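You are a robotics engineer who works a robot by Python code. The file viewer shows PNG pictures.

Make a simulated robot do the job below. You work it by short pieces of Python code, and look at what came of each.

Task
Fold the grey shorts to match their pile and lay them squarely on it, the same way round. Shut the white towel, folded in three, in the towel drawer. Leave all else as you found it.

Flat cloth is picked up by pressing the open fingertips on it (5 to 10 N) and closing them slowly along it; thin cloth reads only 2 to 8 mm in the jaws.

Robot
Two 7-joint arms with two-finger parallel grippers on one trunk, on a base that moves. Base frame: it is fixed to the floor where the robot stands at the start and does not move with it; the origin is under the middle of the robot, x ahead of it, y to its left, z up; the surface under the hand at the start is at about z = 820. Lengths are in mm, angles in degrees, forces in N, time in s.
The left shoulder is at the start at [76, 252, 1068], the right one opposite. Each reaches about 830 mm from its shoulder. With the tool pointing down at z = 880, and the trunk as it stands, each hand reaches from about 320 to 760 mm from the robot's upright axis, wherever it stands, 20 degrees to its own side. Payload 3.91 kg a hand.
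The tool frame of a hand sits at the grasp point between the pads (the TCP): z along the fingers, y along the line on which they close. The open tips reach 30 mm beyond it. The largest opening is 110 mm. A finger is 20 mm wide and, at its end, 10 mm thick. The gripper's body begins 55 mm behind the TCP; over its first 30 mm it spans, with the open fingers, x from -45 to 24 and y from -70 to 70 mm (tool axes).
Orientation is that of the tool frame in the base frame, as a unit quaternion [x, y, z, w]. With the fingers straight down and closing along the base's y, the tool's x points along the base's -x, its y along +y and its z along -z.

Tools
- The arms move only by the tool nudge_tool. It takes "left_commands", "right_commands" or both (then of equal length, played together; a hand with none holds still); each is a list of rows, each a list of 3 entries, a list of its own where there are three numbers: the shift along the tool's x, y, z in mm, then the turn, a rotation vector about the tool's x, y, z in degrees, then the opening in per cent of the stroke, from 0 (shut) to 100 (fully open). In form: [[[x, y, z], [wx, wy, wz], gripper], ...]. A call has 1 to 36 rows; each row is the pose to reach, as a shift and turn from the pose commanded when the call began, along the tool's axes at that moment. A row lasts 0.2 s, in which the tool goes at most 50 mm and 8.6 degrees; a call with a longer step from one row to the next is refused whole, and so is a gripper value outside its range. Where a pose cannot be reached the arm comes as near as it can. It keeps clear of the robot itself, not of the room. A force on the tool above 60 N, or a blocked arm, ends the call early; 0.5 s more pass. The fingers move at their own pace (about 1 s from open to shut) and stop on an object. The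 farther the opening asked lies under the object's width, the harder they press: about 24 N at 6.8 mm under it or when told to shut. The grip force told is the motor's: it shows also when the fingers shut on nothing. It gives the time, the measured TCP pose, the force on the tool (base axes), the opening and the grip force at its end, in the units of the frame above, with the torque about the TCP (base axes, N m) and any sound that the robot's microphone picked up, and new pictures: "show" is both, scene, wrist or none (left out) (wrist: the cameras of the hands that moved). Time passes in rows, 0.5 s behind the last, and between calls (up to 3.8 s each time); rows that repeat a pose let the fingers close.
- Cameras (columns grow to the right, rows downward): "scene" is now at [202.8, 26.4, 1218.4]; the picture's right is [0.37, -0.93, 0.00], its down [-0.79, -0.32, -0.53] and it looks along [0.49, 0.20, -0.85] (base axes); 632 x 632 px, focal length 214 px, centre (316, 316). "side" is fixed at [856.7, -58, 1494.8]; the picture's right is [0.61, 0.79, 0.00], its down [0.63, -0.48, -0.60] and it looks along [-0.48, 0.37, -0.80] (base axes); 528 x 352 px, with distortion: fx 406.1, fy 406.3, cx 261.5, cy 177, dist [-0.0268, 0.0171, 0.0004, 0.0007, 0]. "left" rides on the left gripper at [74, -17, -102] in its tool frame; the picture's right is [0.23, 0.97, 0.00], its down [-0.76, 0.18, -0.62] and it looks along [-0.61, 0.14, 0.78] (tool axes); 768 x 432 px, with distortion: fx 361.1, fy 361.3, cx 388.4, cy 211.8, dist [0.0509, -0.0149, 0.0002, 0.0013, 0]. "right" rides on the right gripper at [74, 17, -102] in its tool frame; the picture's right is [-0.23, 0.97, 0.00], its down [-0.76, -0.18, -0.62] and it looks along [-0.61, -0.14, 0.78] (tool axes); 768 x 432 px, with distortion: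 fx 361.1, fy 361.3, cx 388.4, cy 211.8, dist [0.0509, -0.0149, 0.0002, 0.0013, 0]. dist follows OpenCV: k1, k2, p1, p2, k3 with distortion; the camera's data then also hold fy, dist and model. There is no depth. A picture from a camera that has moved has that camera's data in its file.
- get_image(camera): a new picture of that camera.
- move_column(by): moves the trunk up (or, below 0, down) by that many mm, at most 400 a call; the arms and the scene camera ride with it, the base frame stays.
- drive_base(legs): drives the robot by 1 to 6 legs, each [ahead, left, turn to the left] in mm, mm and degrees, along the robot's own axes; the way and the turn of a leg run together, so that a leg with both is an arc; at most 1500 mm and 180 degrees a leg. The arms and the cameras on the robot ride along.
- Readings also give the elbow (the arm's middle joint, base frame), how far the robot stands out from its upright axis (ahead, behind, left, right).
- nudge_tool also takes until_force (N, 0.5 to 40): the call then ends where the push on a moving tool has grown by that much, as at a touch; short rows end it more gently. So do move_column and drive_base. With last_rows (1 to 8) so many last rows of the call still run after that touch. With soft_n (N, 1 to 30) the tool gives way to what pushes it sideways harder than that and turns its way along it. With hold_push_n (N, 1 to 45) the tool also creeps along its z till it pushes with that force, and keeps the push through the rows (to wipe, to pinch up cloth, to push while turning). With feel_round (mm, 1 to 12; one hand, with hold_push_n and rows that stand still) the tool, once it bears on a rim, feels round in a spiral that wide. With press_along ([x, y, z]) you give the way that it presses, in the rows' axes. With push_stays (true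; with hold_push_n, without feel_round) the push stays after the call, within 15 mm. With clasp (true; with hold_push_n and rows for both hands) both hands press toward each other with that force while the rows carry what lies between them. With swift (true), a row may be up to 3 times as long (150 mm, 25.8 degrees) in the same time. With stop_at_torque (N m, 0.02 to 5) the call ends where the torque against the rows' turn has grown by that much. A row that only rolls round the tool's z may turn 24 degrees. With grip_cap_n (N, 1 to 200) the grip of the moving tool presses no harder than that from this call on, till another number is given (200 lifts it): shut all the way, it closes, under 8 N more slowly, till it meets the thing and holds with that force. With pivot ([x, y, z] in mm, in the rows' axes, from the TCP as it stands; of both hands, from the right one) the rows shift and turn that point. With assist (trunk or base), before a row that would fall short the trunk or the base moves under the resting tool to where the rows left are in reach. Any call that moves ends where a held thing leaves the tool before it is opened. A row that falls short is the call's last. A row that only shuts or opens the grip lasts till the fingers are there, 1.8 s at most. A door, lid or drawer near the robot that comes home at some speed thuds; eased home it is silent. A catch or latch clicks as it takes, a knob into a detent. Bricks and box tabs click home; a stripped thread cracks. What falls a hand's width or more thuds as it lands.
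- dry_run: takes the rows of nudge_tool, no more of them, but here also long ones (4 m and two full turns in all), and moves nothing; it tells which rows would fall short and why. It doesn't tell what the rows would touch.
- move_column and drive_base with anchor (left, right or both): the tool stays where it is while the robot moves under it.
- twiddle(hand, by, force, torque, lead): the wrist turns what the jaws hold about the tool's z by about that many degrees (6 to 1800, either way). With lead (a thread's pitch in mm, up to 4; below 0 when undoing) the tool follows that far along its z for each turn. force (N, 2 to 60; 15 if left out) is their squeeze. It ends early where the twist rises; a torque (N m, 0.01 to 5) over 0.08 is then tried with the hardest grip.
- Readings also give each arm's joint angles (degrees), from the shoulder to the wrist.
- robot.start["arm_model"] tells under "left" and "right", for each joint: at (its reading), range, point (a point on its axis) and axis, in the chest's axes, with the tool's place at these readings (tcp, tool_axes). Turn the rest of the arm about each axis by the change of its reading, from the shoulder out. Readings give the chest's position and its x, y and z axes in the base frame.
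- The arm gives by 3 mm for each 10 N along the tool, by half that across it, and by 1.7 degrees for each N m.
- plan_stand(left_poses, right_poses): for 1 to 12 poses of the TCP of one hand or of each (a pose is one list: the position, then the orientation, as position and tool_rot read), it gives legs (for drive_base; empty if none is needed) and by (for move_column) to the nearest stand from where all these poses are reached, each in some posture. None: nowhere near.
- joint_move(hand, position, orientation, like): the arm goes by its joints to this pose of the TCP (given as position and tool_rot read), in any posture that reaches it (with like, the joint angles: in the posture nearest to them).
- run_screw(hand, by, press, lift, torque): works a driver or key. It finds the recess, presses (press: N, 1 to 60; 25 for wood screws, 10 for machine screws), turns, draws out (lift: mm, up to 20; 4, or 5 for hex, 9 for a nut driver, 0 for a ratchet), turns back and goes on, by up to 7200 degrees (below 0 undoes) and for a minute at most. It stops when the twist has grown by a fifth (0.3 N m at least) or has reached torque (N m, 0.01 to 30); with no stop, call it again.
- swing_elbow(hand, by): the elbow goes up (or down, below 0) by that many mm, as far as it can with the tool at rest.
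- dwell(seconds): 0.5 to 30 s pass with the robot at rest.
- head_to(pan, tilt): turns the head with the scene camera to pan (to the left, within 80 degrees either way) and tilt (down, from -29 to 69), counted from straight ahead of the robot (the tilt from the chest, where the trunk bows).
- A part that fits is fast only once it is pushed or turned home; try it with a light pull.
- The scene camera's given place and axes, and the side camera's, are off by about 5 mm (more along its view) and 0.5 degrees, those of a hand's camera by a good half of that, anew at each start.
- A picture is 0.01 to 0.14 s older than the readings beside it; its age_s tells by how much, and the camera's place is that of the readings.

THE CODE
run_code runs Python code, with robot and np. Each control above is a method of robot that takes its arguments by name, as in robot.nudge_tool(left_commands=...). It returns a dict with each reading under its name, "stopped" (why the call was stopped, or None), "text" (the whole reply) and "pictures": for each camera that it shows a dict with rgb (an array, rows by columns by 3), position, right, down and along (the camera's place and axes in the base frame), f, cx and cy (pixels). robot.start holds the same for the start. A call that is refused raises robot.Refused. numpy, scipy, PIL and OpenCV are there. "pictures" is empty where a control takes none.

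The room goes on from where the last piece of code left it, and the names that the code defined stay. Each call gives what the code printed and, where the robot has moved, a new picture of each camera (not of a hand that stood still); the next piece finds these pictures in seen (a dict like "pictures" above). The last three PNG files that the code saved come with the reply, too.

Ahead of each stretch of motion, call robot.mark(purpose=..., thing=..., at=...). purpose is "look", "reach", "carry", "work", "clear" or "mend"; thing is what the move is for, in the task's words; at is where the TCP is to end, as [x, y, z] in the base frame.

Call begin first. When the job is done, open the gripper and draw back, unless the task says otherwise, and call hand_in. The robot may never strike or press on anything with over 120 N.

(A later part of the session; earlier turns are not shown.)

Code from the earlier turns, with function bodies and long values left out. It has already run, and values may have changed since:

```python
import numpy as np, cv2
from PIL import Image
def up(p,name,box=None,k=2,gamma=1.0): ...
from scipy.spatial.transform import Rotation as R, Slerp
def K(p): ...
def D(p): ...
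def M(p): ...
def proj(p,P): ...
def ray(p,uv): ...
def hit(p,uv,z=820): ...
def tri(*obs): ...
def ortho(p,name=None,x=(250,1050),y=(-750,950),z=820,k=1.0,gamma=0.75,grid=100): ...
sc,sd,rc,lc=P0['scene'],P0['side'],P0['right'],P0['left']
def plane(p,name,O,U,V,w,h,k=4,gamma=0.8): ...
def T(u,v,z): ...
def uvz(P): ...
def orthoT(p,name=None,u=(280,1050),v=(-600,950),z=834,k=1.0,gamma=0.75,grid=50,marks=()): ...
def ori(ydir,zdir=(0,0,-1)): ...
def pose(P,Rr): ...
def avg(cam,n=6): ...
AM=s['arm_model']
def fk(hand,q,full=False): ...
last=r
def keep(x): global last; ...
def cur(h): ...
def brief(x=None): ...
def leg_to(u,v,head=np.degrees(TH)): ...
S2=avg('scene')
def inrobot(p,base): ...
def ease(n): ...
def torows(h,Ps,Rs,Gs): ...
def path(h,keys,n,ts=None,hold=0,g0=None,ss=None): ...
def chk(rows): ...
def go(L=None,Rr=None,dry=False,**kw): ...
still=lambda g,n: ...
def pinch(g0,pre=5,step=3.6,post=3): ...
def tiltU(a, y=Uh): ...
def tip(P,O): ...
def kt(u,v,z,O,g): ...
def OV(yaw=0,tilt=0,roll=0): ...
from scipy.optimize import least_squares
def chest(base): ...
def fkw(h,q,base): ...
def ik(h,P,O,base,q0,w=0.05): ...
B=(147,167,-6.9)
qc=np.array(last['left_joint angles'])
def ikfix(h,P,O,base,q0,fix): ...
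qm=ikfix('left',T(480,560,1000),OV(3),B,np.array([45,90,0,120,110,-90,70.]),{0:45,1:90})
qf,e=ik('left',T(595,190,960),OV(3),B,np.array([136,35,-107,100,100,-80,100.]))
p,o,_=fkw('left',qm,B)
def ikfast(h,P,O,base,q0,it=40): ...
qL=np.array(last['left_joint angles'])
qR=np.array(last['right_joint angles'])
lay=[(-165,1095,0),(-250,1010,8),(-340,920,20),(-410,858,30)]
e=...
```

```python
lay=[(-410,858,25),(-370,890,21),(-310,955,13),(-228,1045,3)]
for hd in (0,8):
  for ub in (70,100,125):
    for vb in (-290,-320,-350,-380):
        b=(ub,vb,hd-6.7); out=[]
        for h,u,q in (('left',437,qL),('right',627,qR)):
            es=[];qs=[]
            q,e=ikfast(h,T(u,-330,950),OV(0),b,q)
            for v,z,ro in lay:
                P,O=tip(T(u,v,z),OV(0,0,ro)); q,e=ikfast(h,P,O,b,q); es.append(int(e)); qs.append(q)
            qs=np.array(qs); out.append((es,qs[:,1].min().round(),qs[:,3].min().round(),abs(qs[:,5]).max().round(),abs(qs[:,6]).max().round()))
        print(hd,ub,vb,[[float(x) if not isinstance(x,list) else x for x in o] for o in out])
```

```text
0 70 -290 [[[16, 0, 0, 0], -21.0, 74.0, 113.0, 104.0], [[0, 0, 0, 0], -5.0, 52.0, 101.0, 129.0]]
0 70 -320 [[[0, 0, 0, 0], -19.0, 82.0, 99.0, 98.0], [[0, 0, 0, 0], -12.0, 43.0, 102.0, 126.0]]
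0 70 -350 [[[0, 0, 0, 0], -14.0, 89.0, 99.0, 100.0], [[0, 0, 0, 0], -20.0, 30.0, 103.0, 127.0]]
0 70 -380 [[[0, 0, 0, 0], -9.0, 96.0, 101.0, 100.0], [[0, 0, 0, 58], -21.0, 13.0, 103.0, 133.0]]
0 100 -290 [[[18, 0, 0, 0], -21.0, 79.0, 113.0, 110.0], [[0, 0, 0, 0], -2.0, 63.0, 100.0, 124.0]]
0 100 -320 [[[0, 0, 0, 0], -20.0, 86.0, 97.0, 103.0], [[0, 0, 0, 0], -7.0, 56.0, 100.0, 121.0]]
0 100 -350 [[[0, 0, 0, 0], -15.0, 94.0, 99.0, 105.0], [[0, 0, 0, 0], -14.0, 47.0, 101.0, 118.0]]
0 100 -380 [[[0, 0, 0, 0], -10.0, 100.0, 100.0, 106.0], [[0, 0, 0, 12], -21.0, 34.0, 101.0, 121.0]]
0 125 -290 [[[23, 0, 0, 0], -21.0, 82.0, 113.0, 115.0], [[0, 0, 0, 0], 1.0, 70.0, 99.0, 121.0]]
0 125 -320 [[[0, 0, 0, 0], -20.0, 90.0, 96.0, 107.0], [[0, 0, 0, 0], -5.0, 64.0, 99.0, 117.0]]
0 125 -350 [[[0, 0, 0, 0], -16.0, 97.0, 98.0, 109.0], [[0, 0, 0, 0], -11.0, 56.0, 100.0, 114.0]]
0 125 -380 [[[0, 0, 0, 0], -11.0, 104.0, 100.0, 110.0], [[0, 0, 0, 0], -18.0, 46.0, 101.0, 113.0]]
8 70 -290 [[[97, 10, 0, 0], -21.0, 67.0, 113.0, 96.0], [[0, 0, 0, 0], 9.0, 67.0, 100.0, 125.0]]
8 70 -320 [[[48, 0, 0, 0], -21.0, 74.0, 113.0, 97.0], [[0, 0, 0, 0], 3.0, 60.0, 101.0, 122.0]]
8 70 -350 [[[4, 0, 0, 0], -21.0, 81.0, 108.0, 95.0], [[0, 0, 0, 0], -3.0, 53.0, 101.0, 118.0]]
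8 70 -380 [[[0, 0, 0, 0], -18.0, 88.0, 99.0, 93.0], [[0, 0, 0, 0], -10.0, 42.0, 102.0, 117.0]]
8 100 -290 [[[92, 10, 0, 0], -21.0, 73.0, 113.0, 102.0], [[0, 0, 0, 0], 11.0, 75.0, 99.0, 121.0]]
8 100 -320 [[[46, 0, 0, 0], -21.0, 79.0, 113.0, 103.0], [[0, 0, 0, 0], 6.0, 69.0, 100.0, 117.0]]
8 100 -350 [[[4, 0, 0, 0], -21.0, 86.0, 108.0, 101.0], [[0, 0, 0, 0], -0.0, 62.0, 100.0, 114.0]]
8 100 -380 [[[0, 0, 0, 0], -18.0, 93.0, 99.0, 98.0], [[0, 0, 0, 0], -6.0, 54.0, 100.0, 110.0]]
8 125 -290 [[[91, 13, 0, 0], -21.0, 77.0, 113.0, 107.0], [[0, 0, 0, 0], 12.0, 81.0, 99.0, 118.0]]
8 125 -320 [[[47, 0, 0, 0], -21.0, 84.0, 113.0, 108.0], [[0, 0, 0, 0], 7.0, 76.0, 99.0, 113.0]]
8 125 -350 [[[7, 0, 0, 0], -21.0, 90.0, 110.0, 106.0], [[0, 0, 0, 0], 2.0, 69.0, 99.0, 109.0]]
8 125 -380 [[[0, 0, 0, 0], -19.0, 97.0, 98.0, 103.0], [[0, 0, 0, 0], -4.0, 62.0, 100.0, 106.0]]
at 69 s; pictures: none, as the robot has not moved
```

```python
def seq(h,keys): return torows(h,[k[0] for k in keys],[k[1] for k in keys],[k[2] for k in keys])
def trial(ub,vb,roll,z0=1060):
    du,dv=147-ub,167-vb
    out=[]
    for h,u0,v0,u1 in (('left',598,152,437),('right',788,163,627)):
        ks=[kt(u0,v0,900,OV(3.3),60),kt(u0,v0,827,OV(3.3),60),kt(u0-40,v0,950,OV(2),0),kt(u1+du,170,z0,OV(0),0)]
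        for v,z,ro in [(-228,1045,3),(-310,955,roll*.5),(-370,890,roll*.85),(-412,856,roll),(-450,860,roll*0.7),(-460,950,roll*0.4)]:
            ks.append(kt(u1+du,v+dv,z,OV(0,0,ro),0))
        out.append(seq(h,ks))
    print(ub,vb,roll,robot.dry_run(left_commands=out[0],right_commands=out[1])['text'])
for a in [(100,-345,25),(100,-365,25),(80,-345,25),(100,-365,35)]: trial(*a)
Lc=avg('left',4)
orthoT(Lc,'a.png',u=(500,900),v=(-100,480),z=828,k=2.4,grid=25,gamma=0.55)
```

```text
100 -345 25 left hand would fall short: row 8, 9, 10 (row 8: the arm would meet the robot's body; short by 9.0 mm and 1.0 degrees; the last pose is in reach with the trunk moved by 50.0 mm; with assist the robot looks for a place from which the rows are in reach)
right hand would fall short: row 5 (row 5: the arm would meet the robot's body; short by 13.0 mm and 0.0 degrees; another posture of the arm reaches the last pose; with assist the robot looks for a place from which the rows are in reach)
100 -365 25 right hand would fall short: row 5 (row 5: the arm would meet the robot's body; short by 36.0 mm and 1.0 degrees; another posture of the arm reaches the last pose; with assist the robot looks for a place from which the rows are in reach)
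80 -345 25 left hand would fall short: row 8, 9, 10 (row 8: the arm would meet the robot's body; short by 7.0 mm and 0.0 degrees; the last pose is in reach with the trunk moved by 50.0 mm; with assist the robot looks for a place from which the rows are in reach)
right hand would fall short: row 5 (row 5: the arm would meet the robot's body; short by 28.0 mm and 1.0 degrees; another posture of the arm reaches the last pose; with assist the robot looks for a place from which the rows are in reach)
100 -365 35 left hand would fall short: row 8, 9, 10 (row 8: the arm would meet the robot's body; short by 26.0 mm and 2.0 degrees; the last pose is in reach with the trunk moved by 50.0 mm; with assist the robot looks for a place from which the rows are in reach)
right hand would fall short: row 5 (row 5: the arm would meet the robot's body; short by 36.0 mm and 1.0 degrees; another posture of the arm reaches the last pose; with assist the robot looks for a place from which the rows are in reach)
at 69 s; pictures: scene, side, a.png
```

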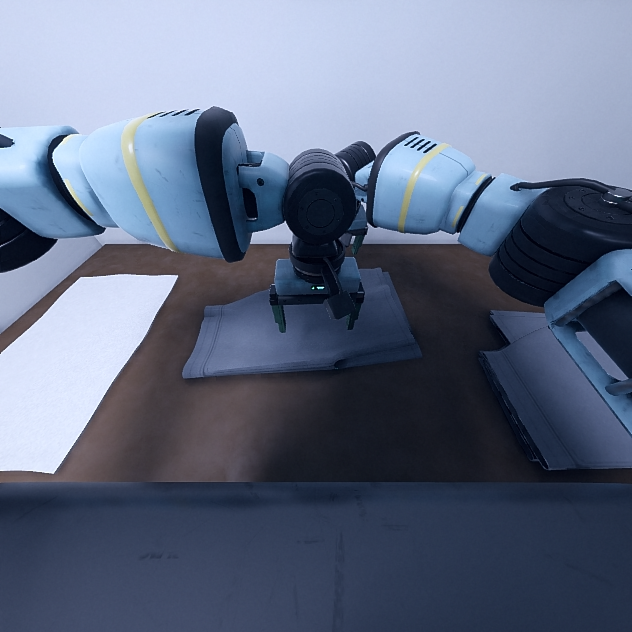

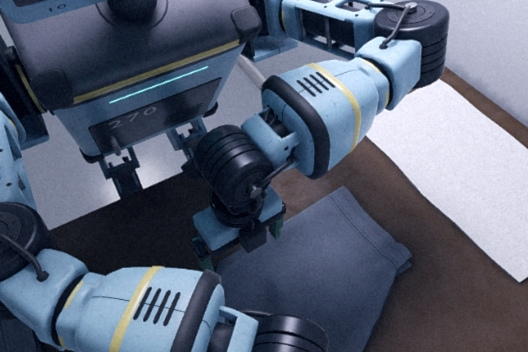

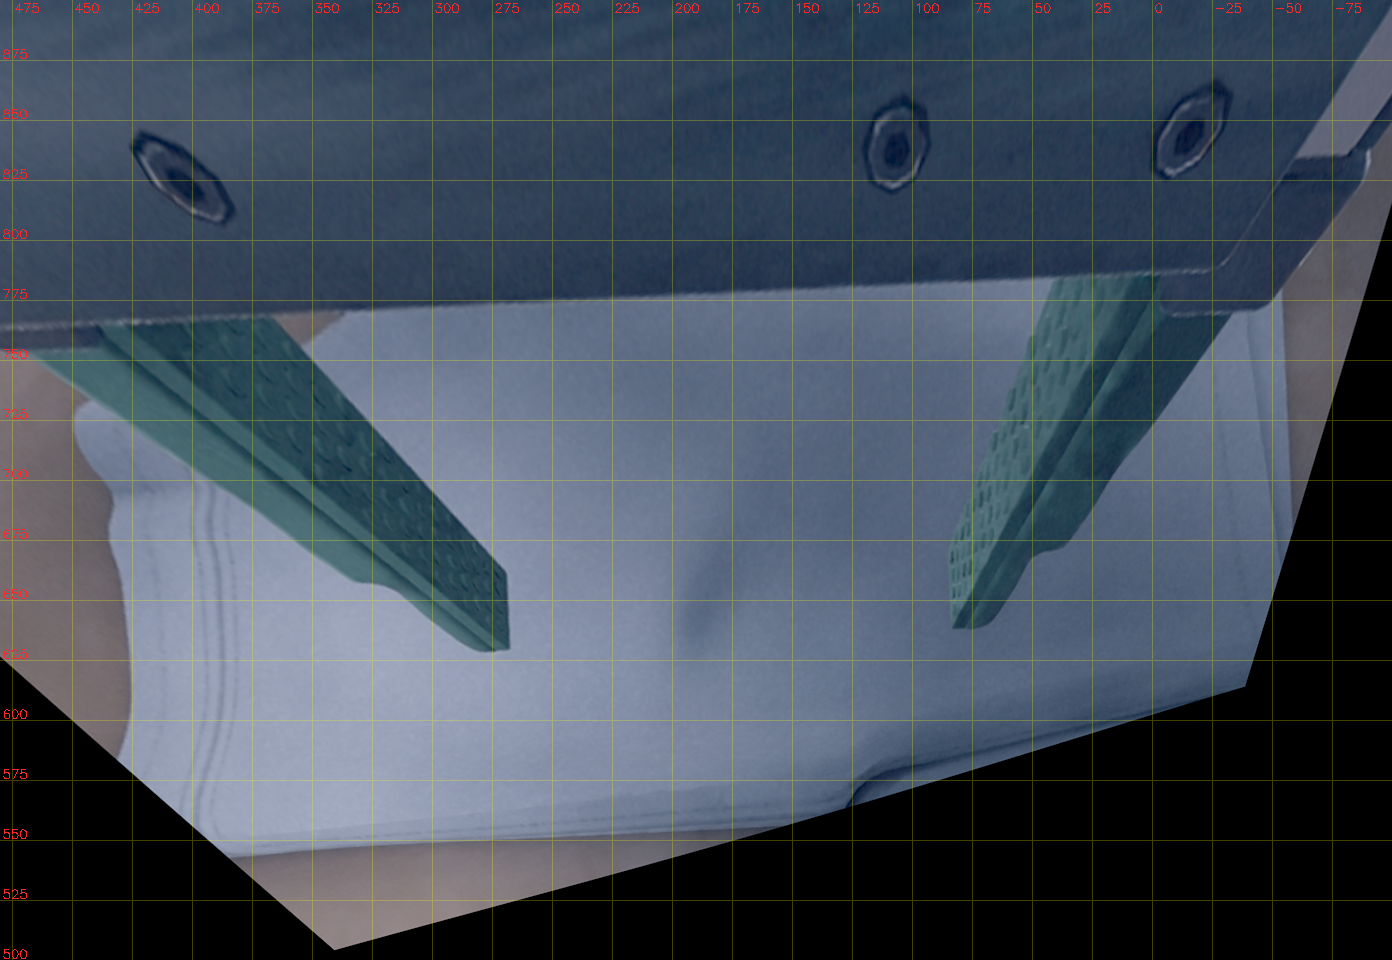

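```python
robot.mark(purpose='reach',thing='grey shorts',at=T(787,160,857).round().tolist())
Lr=path('left',[(T(598,151,905),OV(3.3),58),(T(598,149,865),OV(3.3),58)],10,ts=[0.6,1])
Rr_=path('right',[(T(792,156,895),OV(4,2),58),(T(787,160,863),OV(3.3),58)],10,ts=[0.65,1])
x=go(Lr,Rr_,dry=True)
if 'every row' in x['text']:
    go(Lr,Rr_)
    go(still(58,6),still(58,6),hold_push_n=8)
```

```text
[(np.float64(13.1), np.float64(0.0)), (np.float64(18.3), np.float64(3.6))]
every row is in reach
t 71.1 stopped None base [165.9, 148.8, -6.9] uv [147. 167.] chest [227.1, 142.4, 1077.0] out [690.0, 310.0, 340.0, 310.0]
  left uvz [597.9 148.4 865.4] y [-0.05  1.   -0.  ] z [-0. -0. -1.] F [-0.   0.3  0.1] w 63.6 ff 0.0 q [130.3, 10.4, -101.0, 99.5, 96.7, -79.1, 91.0] elb [ 556.  450. 1109.]
  right uvz [786.8 159.7 862.7] y [-0.06  1.    0.  ] z [ 0.01  0.   -1.  ] F [ 0.  -0.2  0.2] w 65.4 ff 0.0 q [122.8, -1.2, -95.3, 46.9, -85.9, 86.3, -135.9] elb [ 558.  -48. 1068.]
  >> left joints allow a turn about the tool's z of: [260.0, -80.0]
  >> right joints allow a turn about the tool's z of: [310.0, -30.0]
t 72.5 stopped None base [165.9, 148.9, -6.9] uv [147. 167.] chest [226.2, 142.8, 1077.3] out [690.0, 310.0, 340.0, 310.0]
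  left uvz [597.4 148.3 856.1] y [-0.05  1.   -0.01] z [ 0.   -0.01 -1.  ] F [ 0.   1.4 10. ] w 63.4 ff 0.0 q [129.3, 10.3, -101.6, 99.4, 95.5, -78.4, 91.2] elb [ 557.  450. 1103.]
  right uvz [786.7 159.9 852.2] y [-0.06  1.    0.  ] z [ 0.01  0.   -1.  ] F [ 0.6 -0.2  7.3] w 62.9 ff 1.1 q [121.8, -1.3, -95.7, 46.7, -86.5, 85.3, -135.9] elb [ 557.  -47. 1062.]
  >> left joints allow a turn about the tool's z of: [260.0, -80.0]
  >> right joints allow a turn about the tool's z of: [310.0, -30.0]
at 73 s; pictures: scene, right, left, side
```

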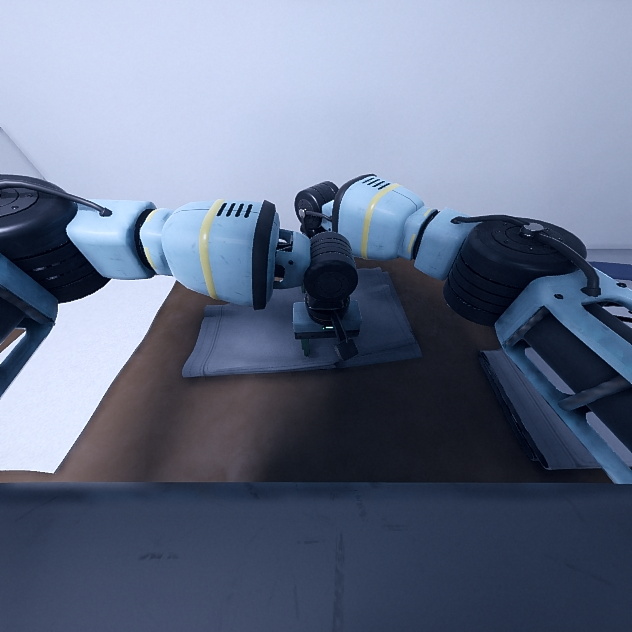

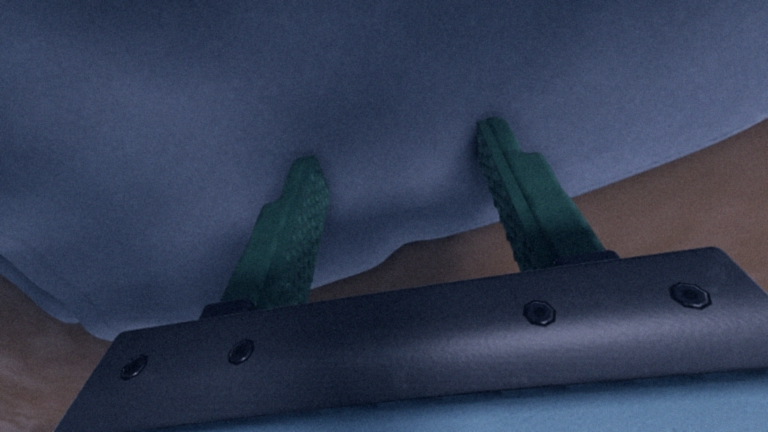

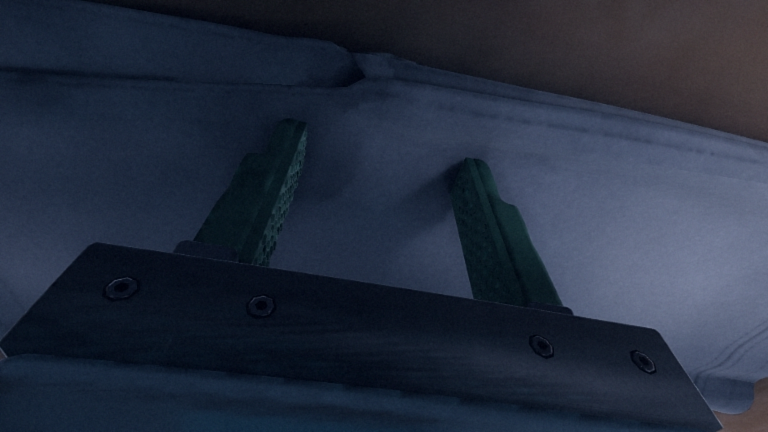

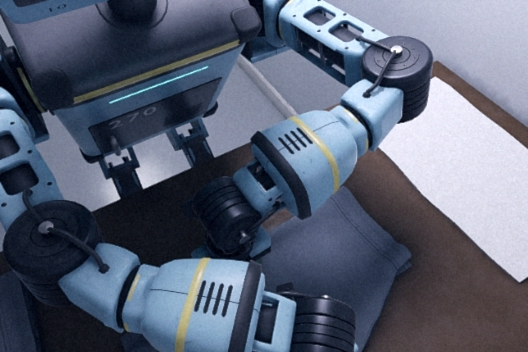

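```python
def pinch2(gs): return [[[0,0,0],[0,0,0],g] for g in gs]
robot.mark(purpose='work',thing='grey shorts',at=T(787,160,853).round().tolist())
gs=[53,48,43,38,33,28,23,18,0,0,0]
go(pinch2(gs),pinch2(gs),hold_push_n=8,grip_cap_n=200)
```

```text
t 75.8 stopped None base [165.9, 148.8, -6.9] uv [147. 167.] chest [226.1, 142.7, 1077.2] out [690.0, 310.0, 340.0, 310.0]
  left uvz [597.4 147.7 857.5] y [-0.05  1.   -0.  ] z [ 0. -0. -1.] F [0.1 0.6 7.9] w 10.8 ff 16.8 q [129.2, 10.2, -101.3, 99.2, 95.6, -78.8, 91.1] elb [ 558.  449. 1103.]
  right uvz [786.6 160.5 854.3] y [-0.06  1.    0.01] z [ 0.01  0.01 -1.  ] F [-1.7  0.4  8.3] w 11.3 ff 24.2 q [121.9, -1.3, -95.4, 46.6, -86.2, 85.5, -136.1] elb [ 557.  -47. 1063.]
  >> left joints allow a turn about the tool's z of: [260.0, -80.0]
  >> right joints allow a turn about the tool's z of: [310.0, -30.0]
at 76 s; pictures: scene, right, left, side
```

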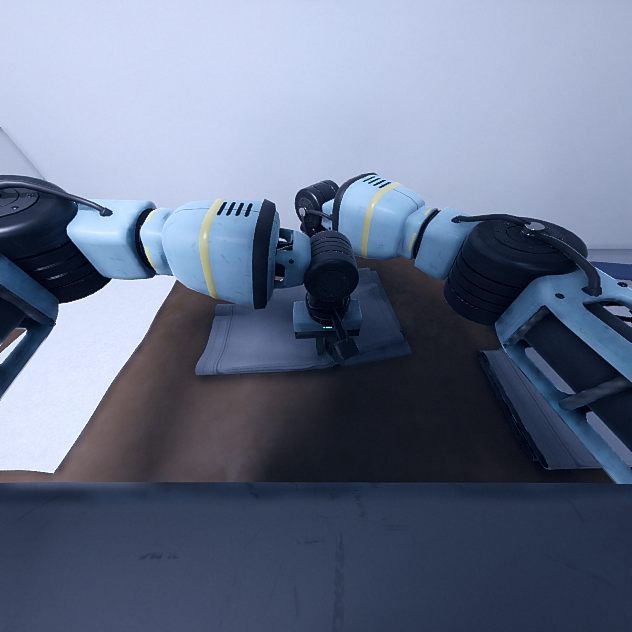

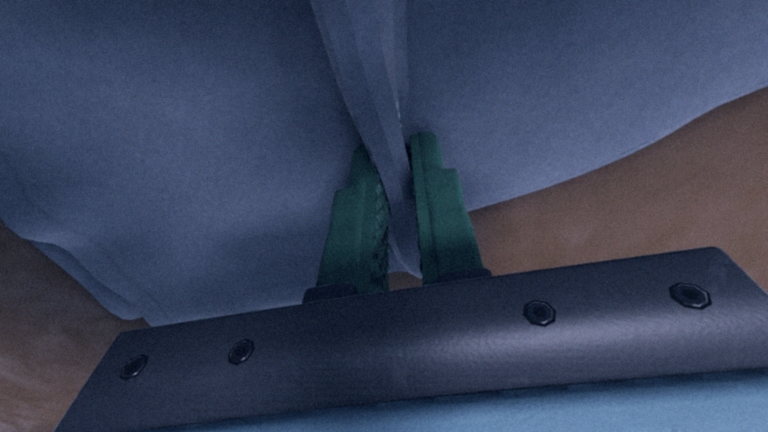

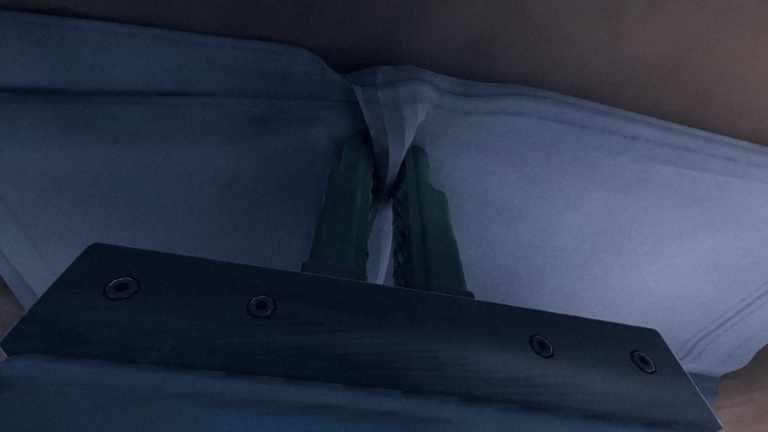

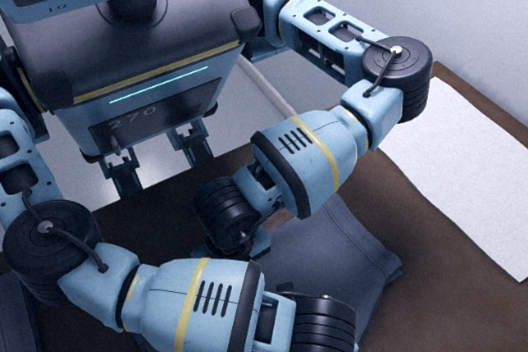

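```python
ts=[0.27,0.63,1]
Lr=path('left',[kt(590,152,900,OV(3),0),kt(552,172,1000,OV(1.5),0),kt(490,200,1100,OV(0),0)],18,ts=ts)
Rr_=path('right',[kt(779.5,162,897,OV(3),0),kt(741.5,177,997,OV(1.5),0),kt(679.5,200,1097,OV(0),0)],18,ts=ts)
x=go(Lr,Rr_,dry=True)
if 'every row' in x['text']:
    robot.mark(purpose='work',thing='grey shorts',at=T(490,200,1130).round().tolist())
    go(Lr,Rr_)
```

```text
[(np.float64(23.9), np.float64(0.3)), (np.float64(23.7), np.float64(0.3))]
left hand would fall short: row 16, 17, 18 (row 16: the arm would meet the robot's body; short by 13.0 mm and 0.0 degrees; the last pose is in reach with the trunk moved by 50.0 mm; with assist the robot looks for a place from which the rows are in reach)
at 76 s; pictures: scene, side
```

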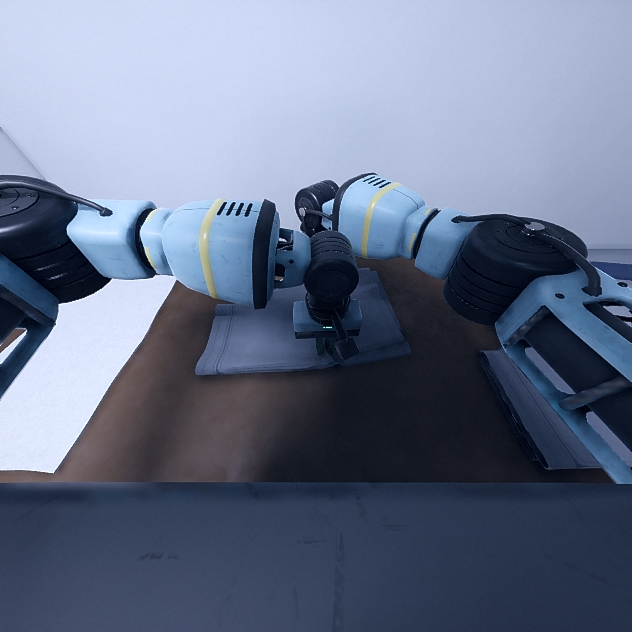

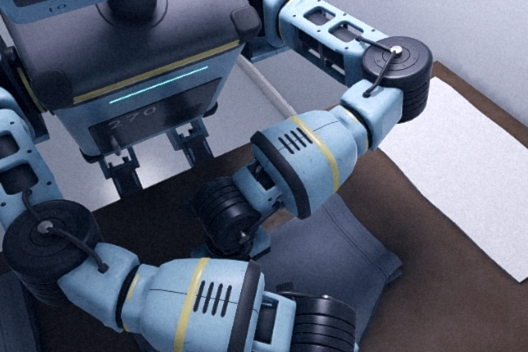

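```python
for ul,vv in ((515,195),(520,180),(510,200)):
    o=[]
    for h,du,dz in (('left',0,0),('right',189.5,-3)):
        o.append(seq(h,[kt(590+du,152,900,OV(3),0),kt(560+du,170,1000,OV(1.5),0),kt(ul+du,vv,1100+dz,OV(0),0),kt(ul+du,vv-70,1030+dz,OV(0,0,3),0),kt(ul+du,vv-140,960+dz,OV(0,0,6),0)]))
    print(ul,vv,robot.dry_run(left_commands=o[0],right_commands=o[1])['text'])
```

```text
515 195 left hand would fall short: row 3 (row 3: the arm would meet the robot's body; short by 9.0 mm and 0.0 degrees; the last pose is in reach with the trunk moved by -100.0 mm; with assist the robot looks for a place from which the rows are in reach)
520 180 left hand would fall short: row 5 (row 5: the arm would meet the robot's body; short by 11.0 mm and 0.0 degrees; the last pose is in reach with the trunk moved by 150.0 mm; with assist the robot looks for a place from which the rows are in reach)
510 200 left hand would fall short: row 3 (row 3: the arm would meet the robot's body; short by 10.0 mm and 0.0 degrees; the last pose is in reach with the trunk moved by -100.0 mm; with assist the robot looks for a place from which the rows are in reach)
at 76 s; pictures: scene, side
```

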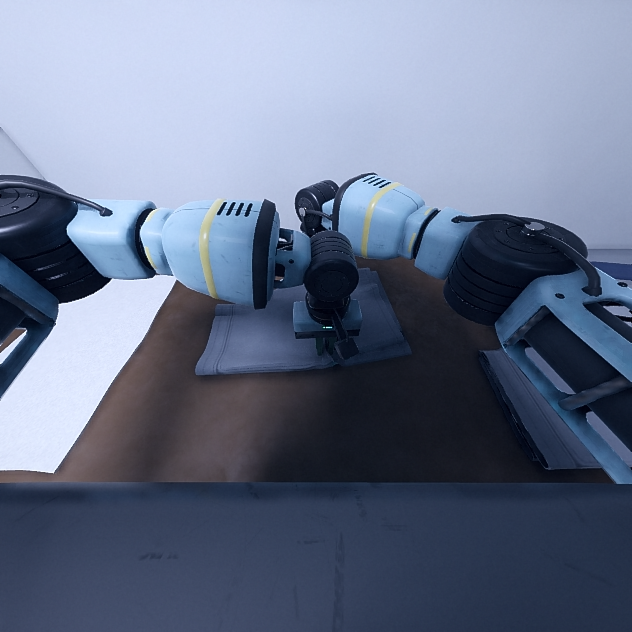

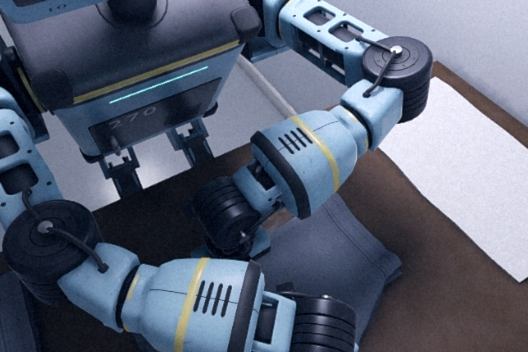

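```python
Lr=path('left',[kt(591,152,900,OV(3),0),kt(562,168,1000,OV(1.5),0),kt(523,190,1098,OV(0),0)],18,ts=ts)
Rr_=path('right',[kt(780.5,162,897,OV(3),0),kt(751.5,173,997,OV(1.5),0),kt(712.5,190,1095,OV(0),0)],18,ts=ts)
x=go(Lr,Rr_,dry=True)
if 'every row' in x['text']:
    robot.mark(purpose='work',thing='grey shorts',at=T(523,190,1128).round().tolist())
    go(Lr,Rr_)
```

```text
[(np.float64(22.1), np.float64(0.3)), (np.float64(22.0), np.float64(0.3))]
every row is in reach
t 80.0 stopped None base [165.9, 148.8, -6.9] uv [147. 167.] chest [227.3, 142.3, 1077.9] out [620.0, 310.0, 380.0, 310.0]
  left uvz [ 524.1  190.  1124.1] y [0. 1. 0.] z [-0.  0. -1.] F [ 0.6  0.2 -1. ] w 7.7 ff 10.2 q [151.4, 16.7, -78.3, 101.9, 122.7, -102.3, 91.7] elb [ 509.  487. 1233.]
  right uvz [ 714.2  190.9 1120.5] y [ 0.  1. -0.] z [-0.01 -0.   -1.  ] F [-0.8 -0.1 -1.2] w 9.8 ff 20.8 q [145.8, -4.7, -83.7, 46.4, -74.8, 109.2, -125.0] elb [ 525.  -28. 1203.]
  >> left joints allow a turn about the tool's z of: [270.0, 0.0]
  >> right joints allow a turn about the tool's z of: [300.0, -40.0]
at 80 s; pictures: scene, right, left, side
```

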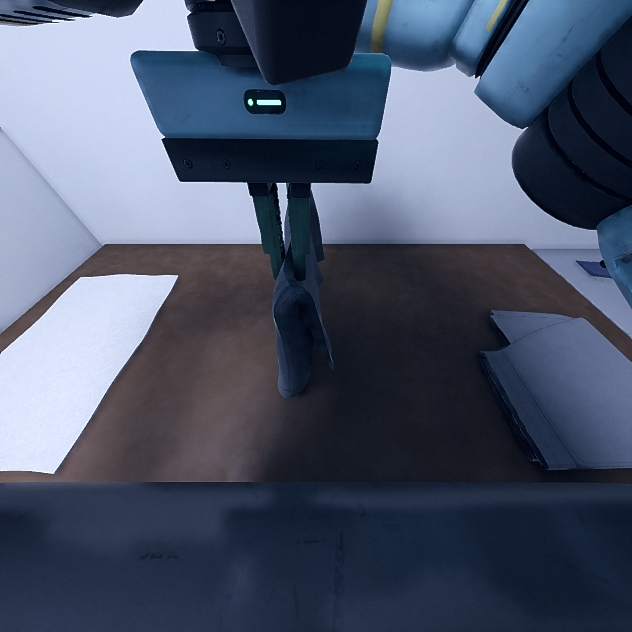

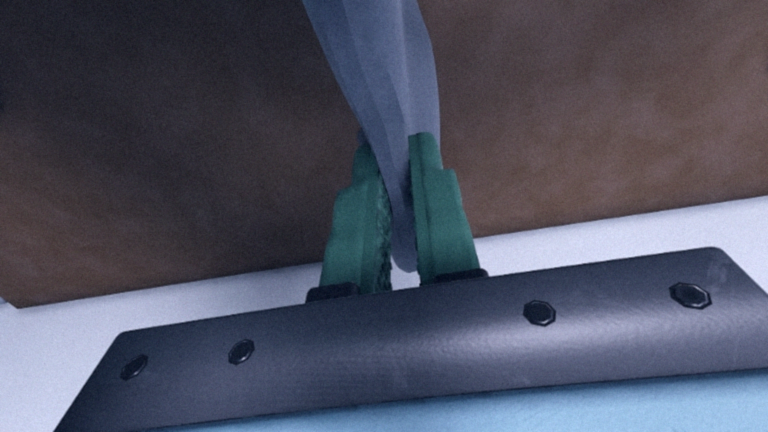

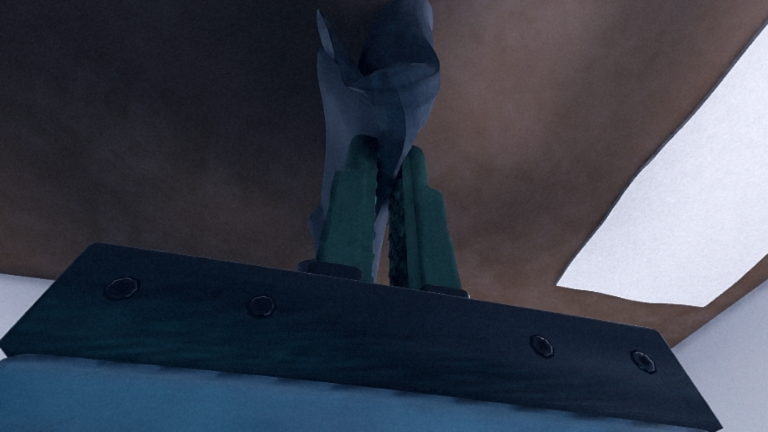

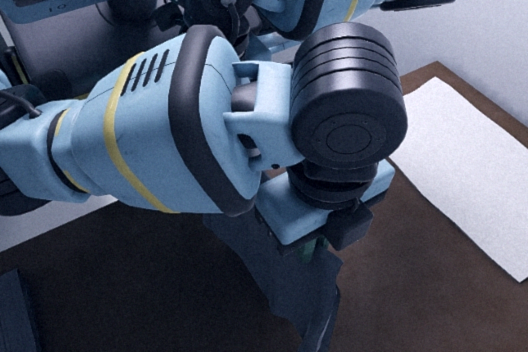

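```python
S6=avg('scene',6);L6=avg('left',6);sd6=avg('side',6)
up(S6,'a.png',(220,170,400,420),4.5,0.45)
up(L6,'b.png',(250,0,520,300),3.6,0.4)
up(sd6,'c.png',(160,160,420,352),5,0.4)
X,e=tri((S6,(290,396)),(L6,(415,2)));print(uvz(X),e)
print([uvz(hit(S6,(290,396),z)).round(0) for z in (840,860,880)])
```

```text
[500.92449776 211.61418969 847.91366049] [1.757156275640918, 1.757156275640959]
[array([504., 214., 840.]), array([497., 212., 860.]), array([489., 210., 880.])]
at 85 s; pictures: a.png, b.png, c.png
```

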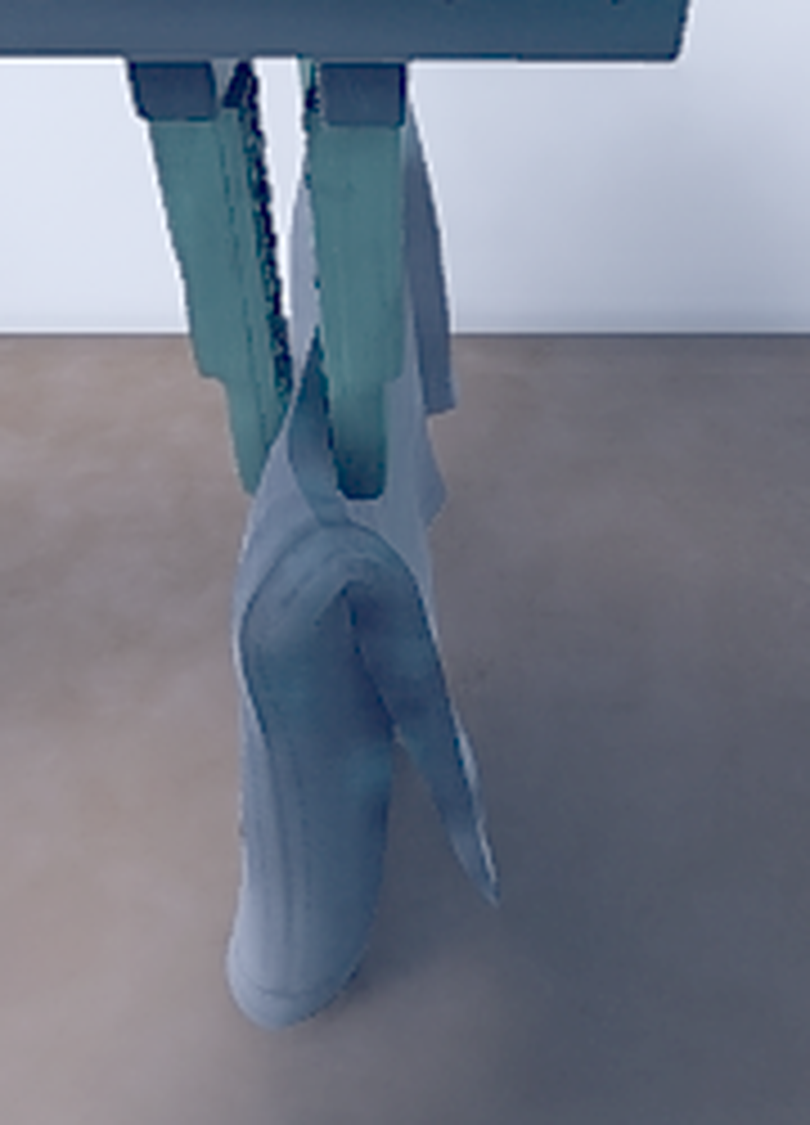

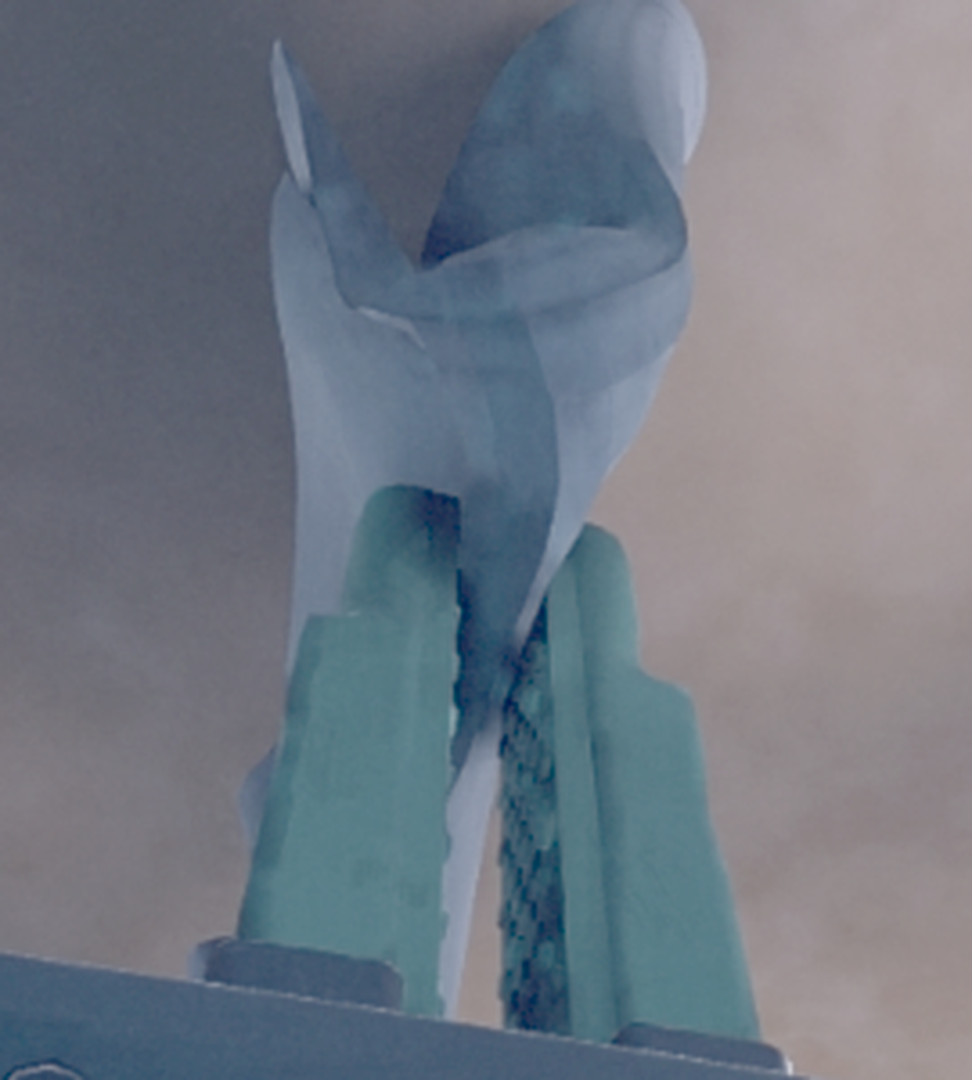

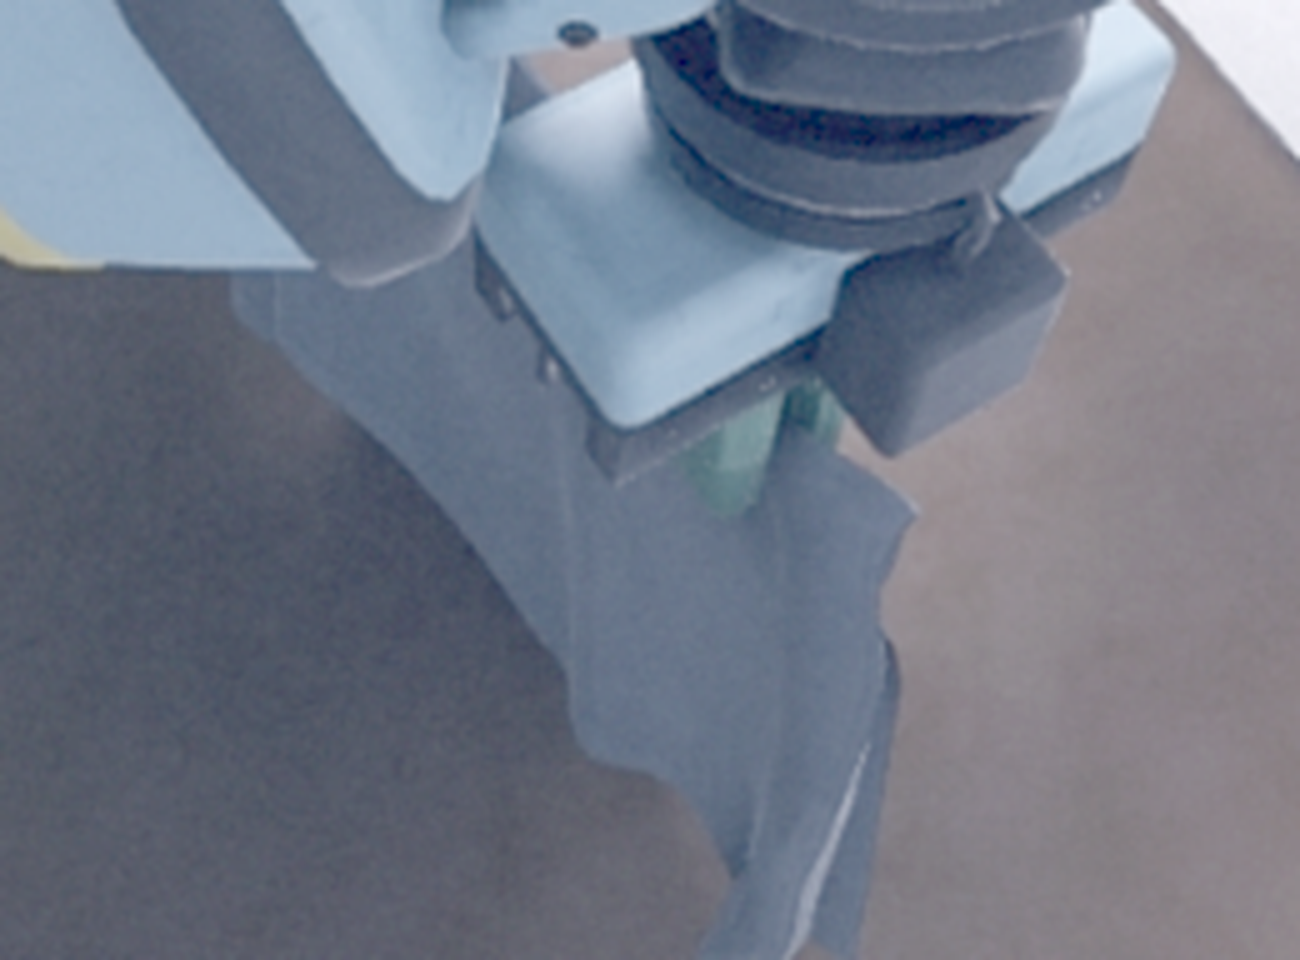

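```python
leg=leg_to(63,-188); print(leg)
robot.mark(purpose='carry',thing='grey shorts',at=T(440,-165,1124).round().tolist())
keep(robot.drive_base(legs=[leg])); brief()
S7=avg('scene',4);L7=avg('left',4);R7=avg('right',4)
up(S7,'a.png',(200,170,520,490),3.5,0.45)
ims=[orthoT(p,None,u=(350,750),v=(-480,-120),z=z,k=2,gamma=0.45) for p,z in ((S7,858),(L7,843))]
Image.fromarray(np.hstack(ims)).save('b.png')
```

```text
[-83.8, -355.3, 0.2]
t 88.9 stopped None base [46.2, -192.8, -6.7] uv [  68. -186.] chest [102.2, -201.7, 1078.7] out [620.0, 310.0, 370.0, 310.0]
  left uvz [ 440.5 -165.8 1123.9] y [-0.    1.    0.01] z [-0.    0.01 -1.  ] F [ 0.7  0.1 -1.1] w 7.7 ff 9.7 q [146.8, 15.6, -73.3, 101.9, 119.8, -106.3, 94.2] elb [ 436.  127. 1214.]
  right uvz [ 630.3 -164.7 1120.5] y [-0.  1. -0.] z [-0.01 -0.   -1.  ] F [-0.8 -0.5 -1.4] w 9.8 ff 21.2 q [145.6, -4.6, -83.8, 46.6, -74.8, 109.1, -124.9] elb [ 442. -383. 1204.]
at 92 s; pictures: scene, right, left, side, a.png, b.png
```

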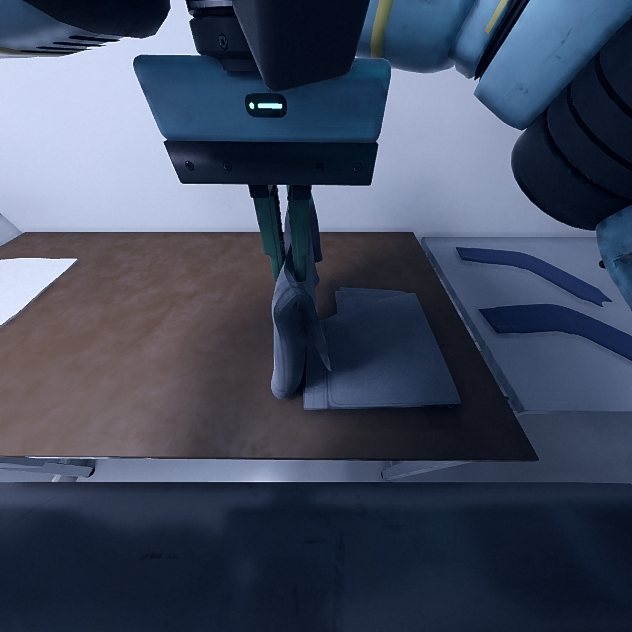

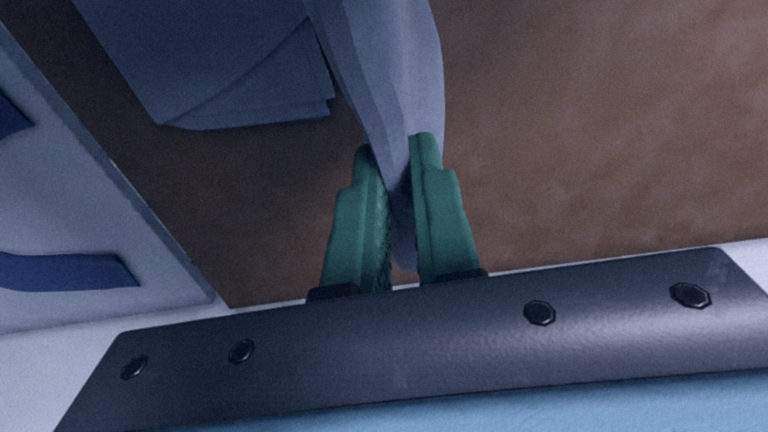

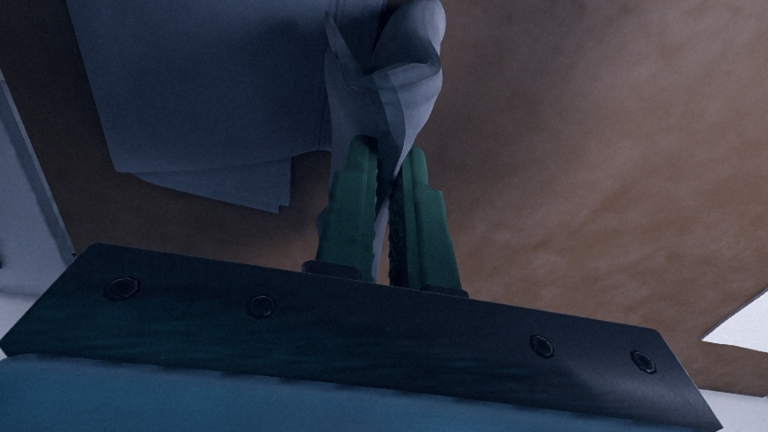

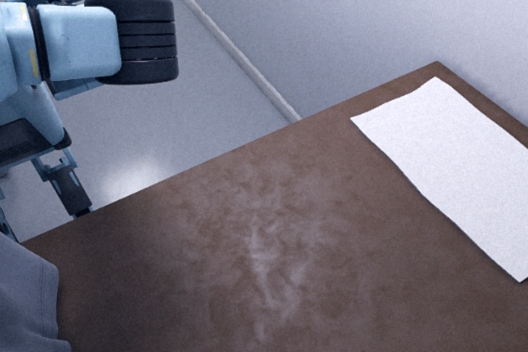

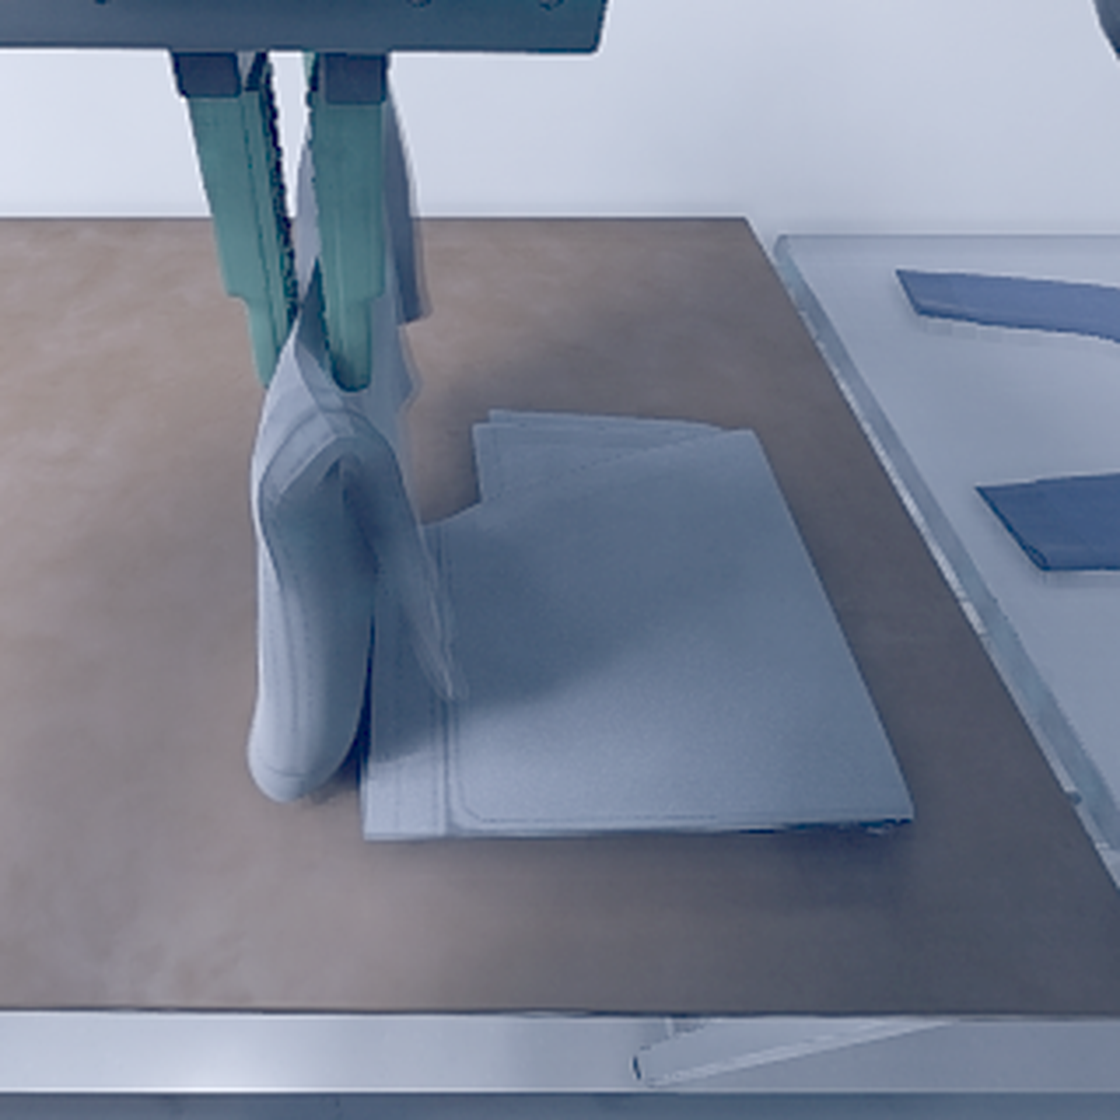

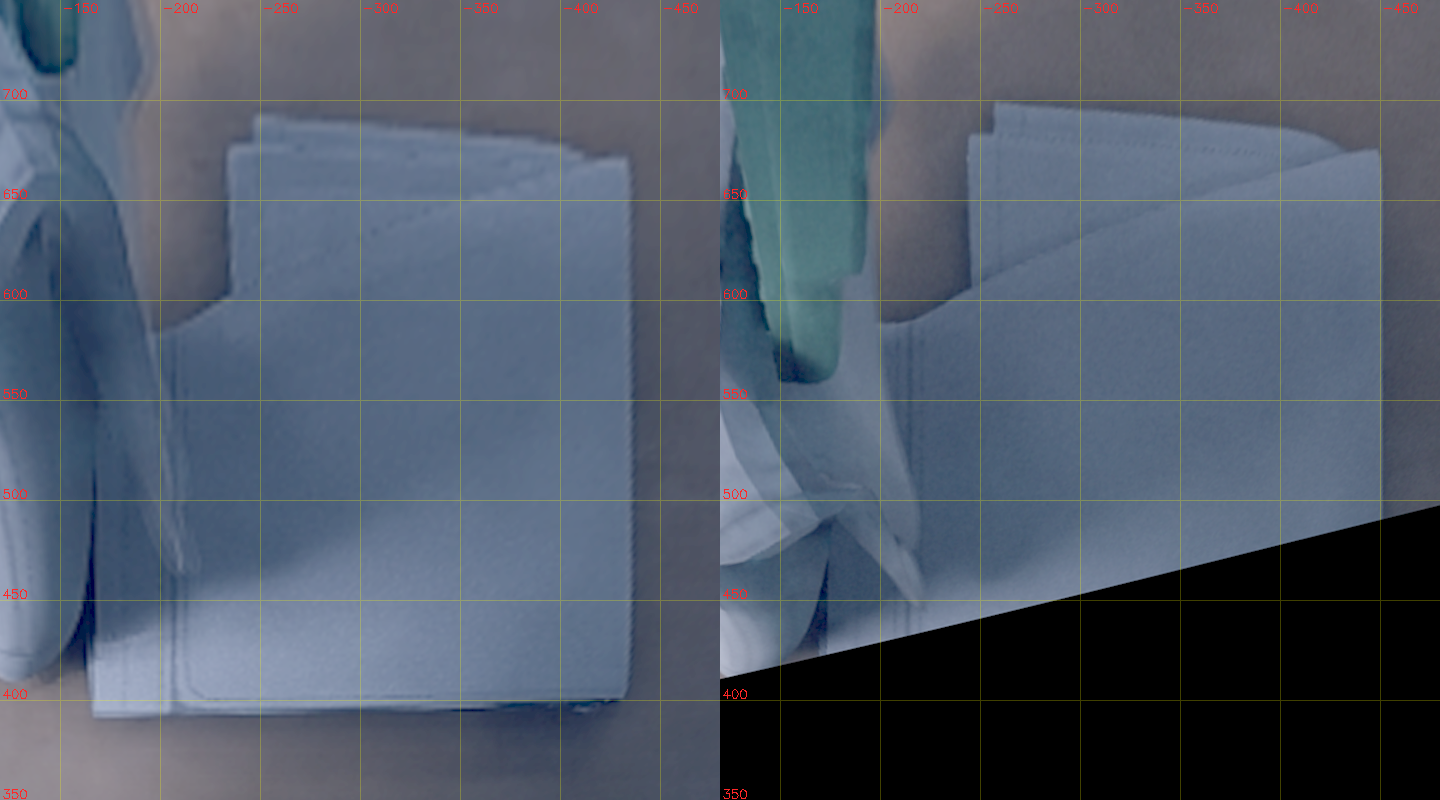

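```python
def both(keys,n,ul=439,ts=None,ss=None):
    L=path('left',[kt(ul,v,z,OV(0,0,ro),g) for v,z,ro,g in keys],n,ts=ts,ss=ss)
    Rr=path('right',[kt(ul+190,v,z-3,OV(0,0,ro),g) for v,z,ro,g in keys],n,ts=ts,ss=ss)
    return L,Rr
Lr,Rr_=both([(-193,1074,0,0),(-225,1028,0,0),(-290,1001,2,0)],14,ts=[0.22,0.56,1])
x=go(Lr,Rr_,dry=True)
if 'every row' in x['text']:
    robot.mark(purpose='carry',thing='grey shorts',at=T(439,-430,885).round().tolist())
    go(Lr,Rr_)
    S7=avg('scene',3);L7=avg('left',3)
    up(S7,'a.png',(200,170,520,490),3.5,0.45)
    up(L7,'b.png',(200,0,700,300),2.5,0.45)
```

```text
[(np.float64(16.7), np.float64(0.4)), (np.float64(16.7), np.float64(0.4))]
every row is in reach
t 95.3 stopped None base [46.3, -192.4, -6.7] uv [  68. -186.] chest [102.8, -200.2, 1078.2] out [610.0, 310.0, 310.0, 420.0]
  left uvz [ 439.3 -290.  1031.1] y [0.   1.   0.03] z [ 0.    0.03 -1.  ] F [ 1.3  0.8 -0.4] w 7.7 ff 10.4 q [141.6, -4.3, -82.4, 91.0, 110.0, -97.0, 97.5] elb [ 452.   11. 1182.]
  right uvz [ 629.2 -289.1 1028.1] y [-0.    1.    0.03] z [ 0.    0.03 -1.  ] F [-1.2 -0.  -1. ] w 9.8 ff 21.0 q [138.3, 22.3, -88.8, 79.9, -75.5, 98.3, -121.1] elb [ 448. -537. 1159.]
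  >> left joints allow a turn about the tool's z of: [270.0, -80.0]
  >> right joints allow a turn about the tool's z of: [310.0, -50.0]
at 96 s; pictures: scene, right, left, side, a.png, b.png
```

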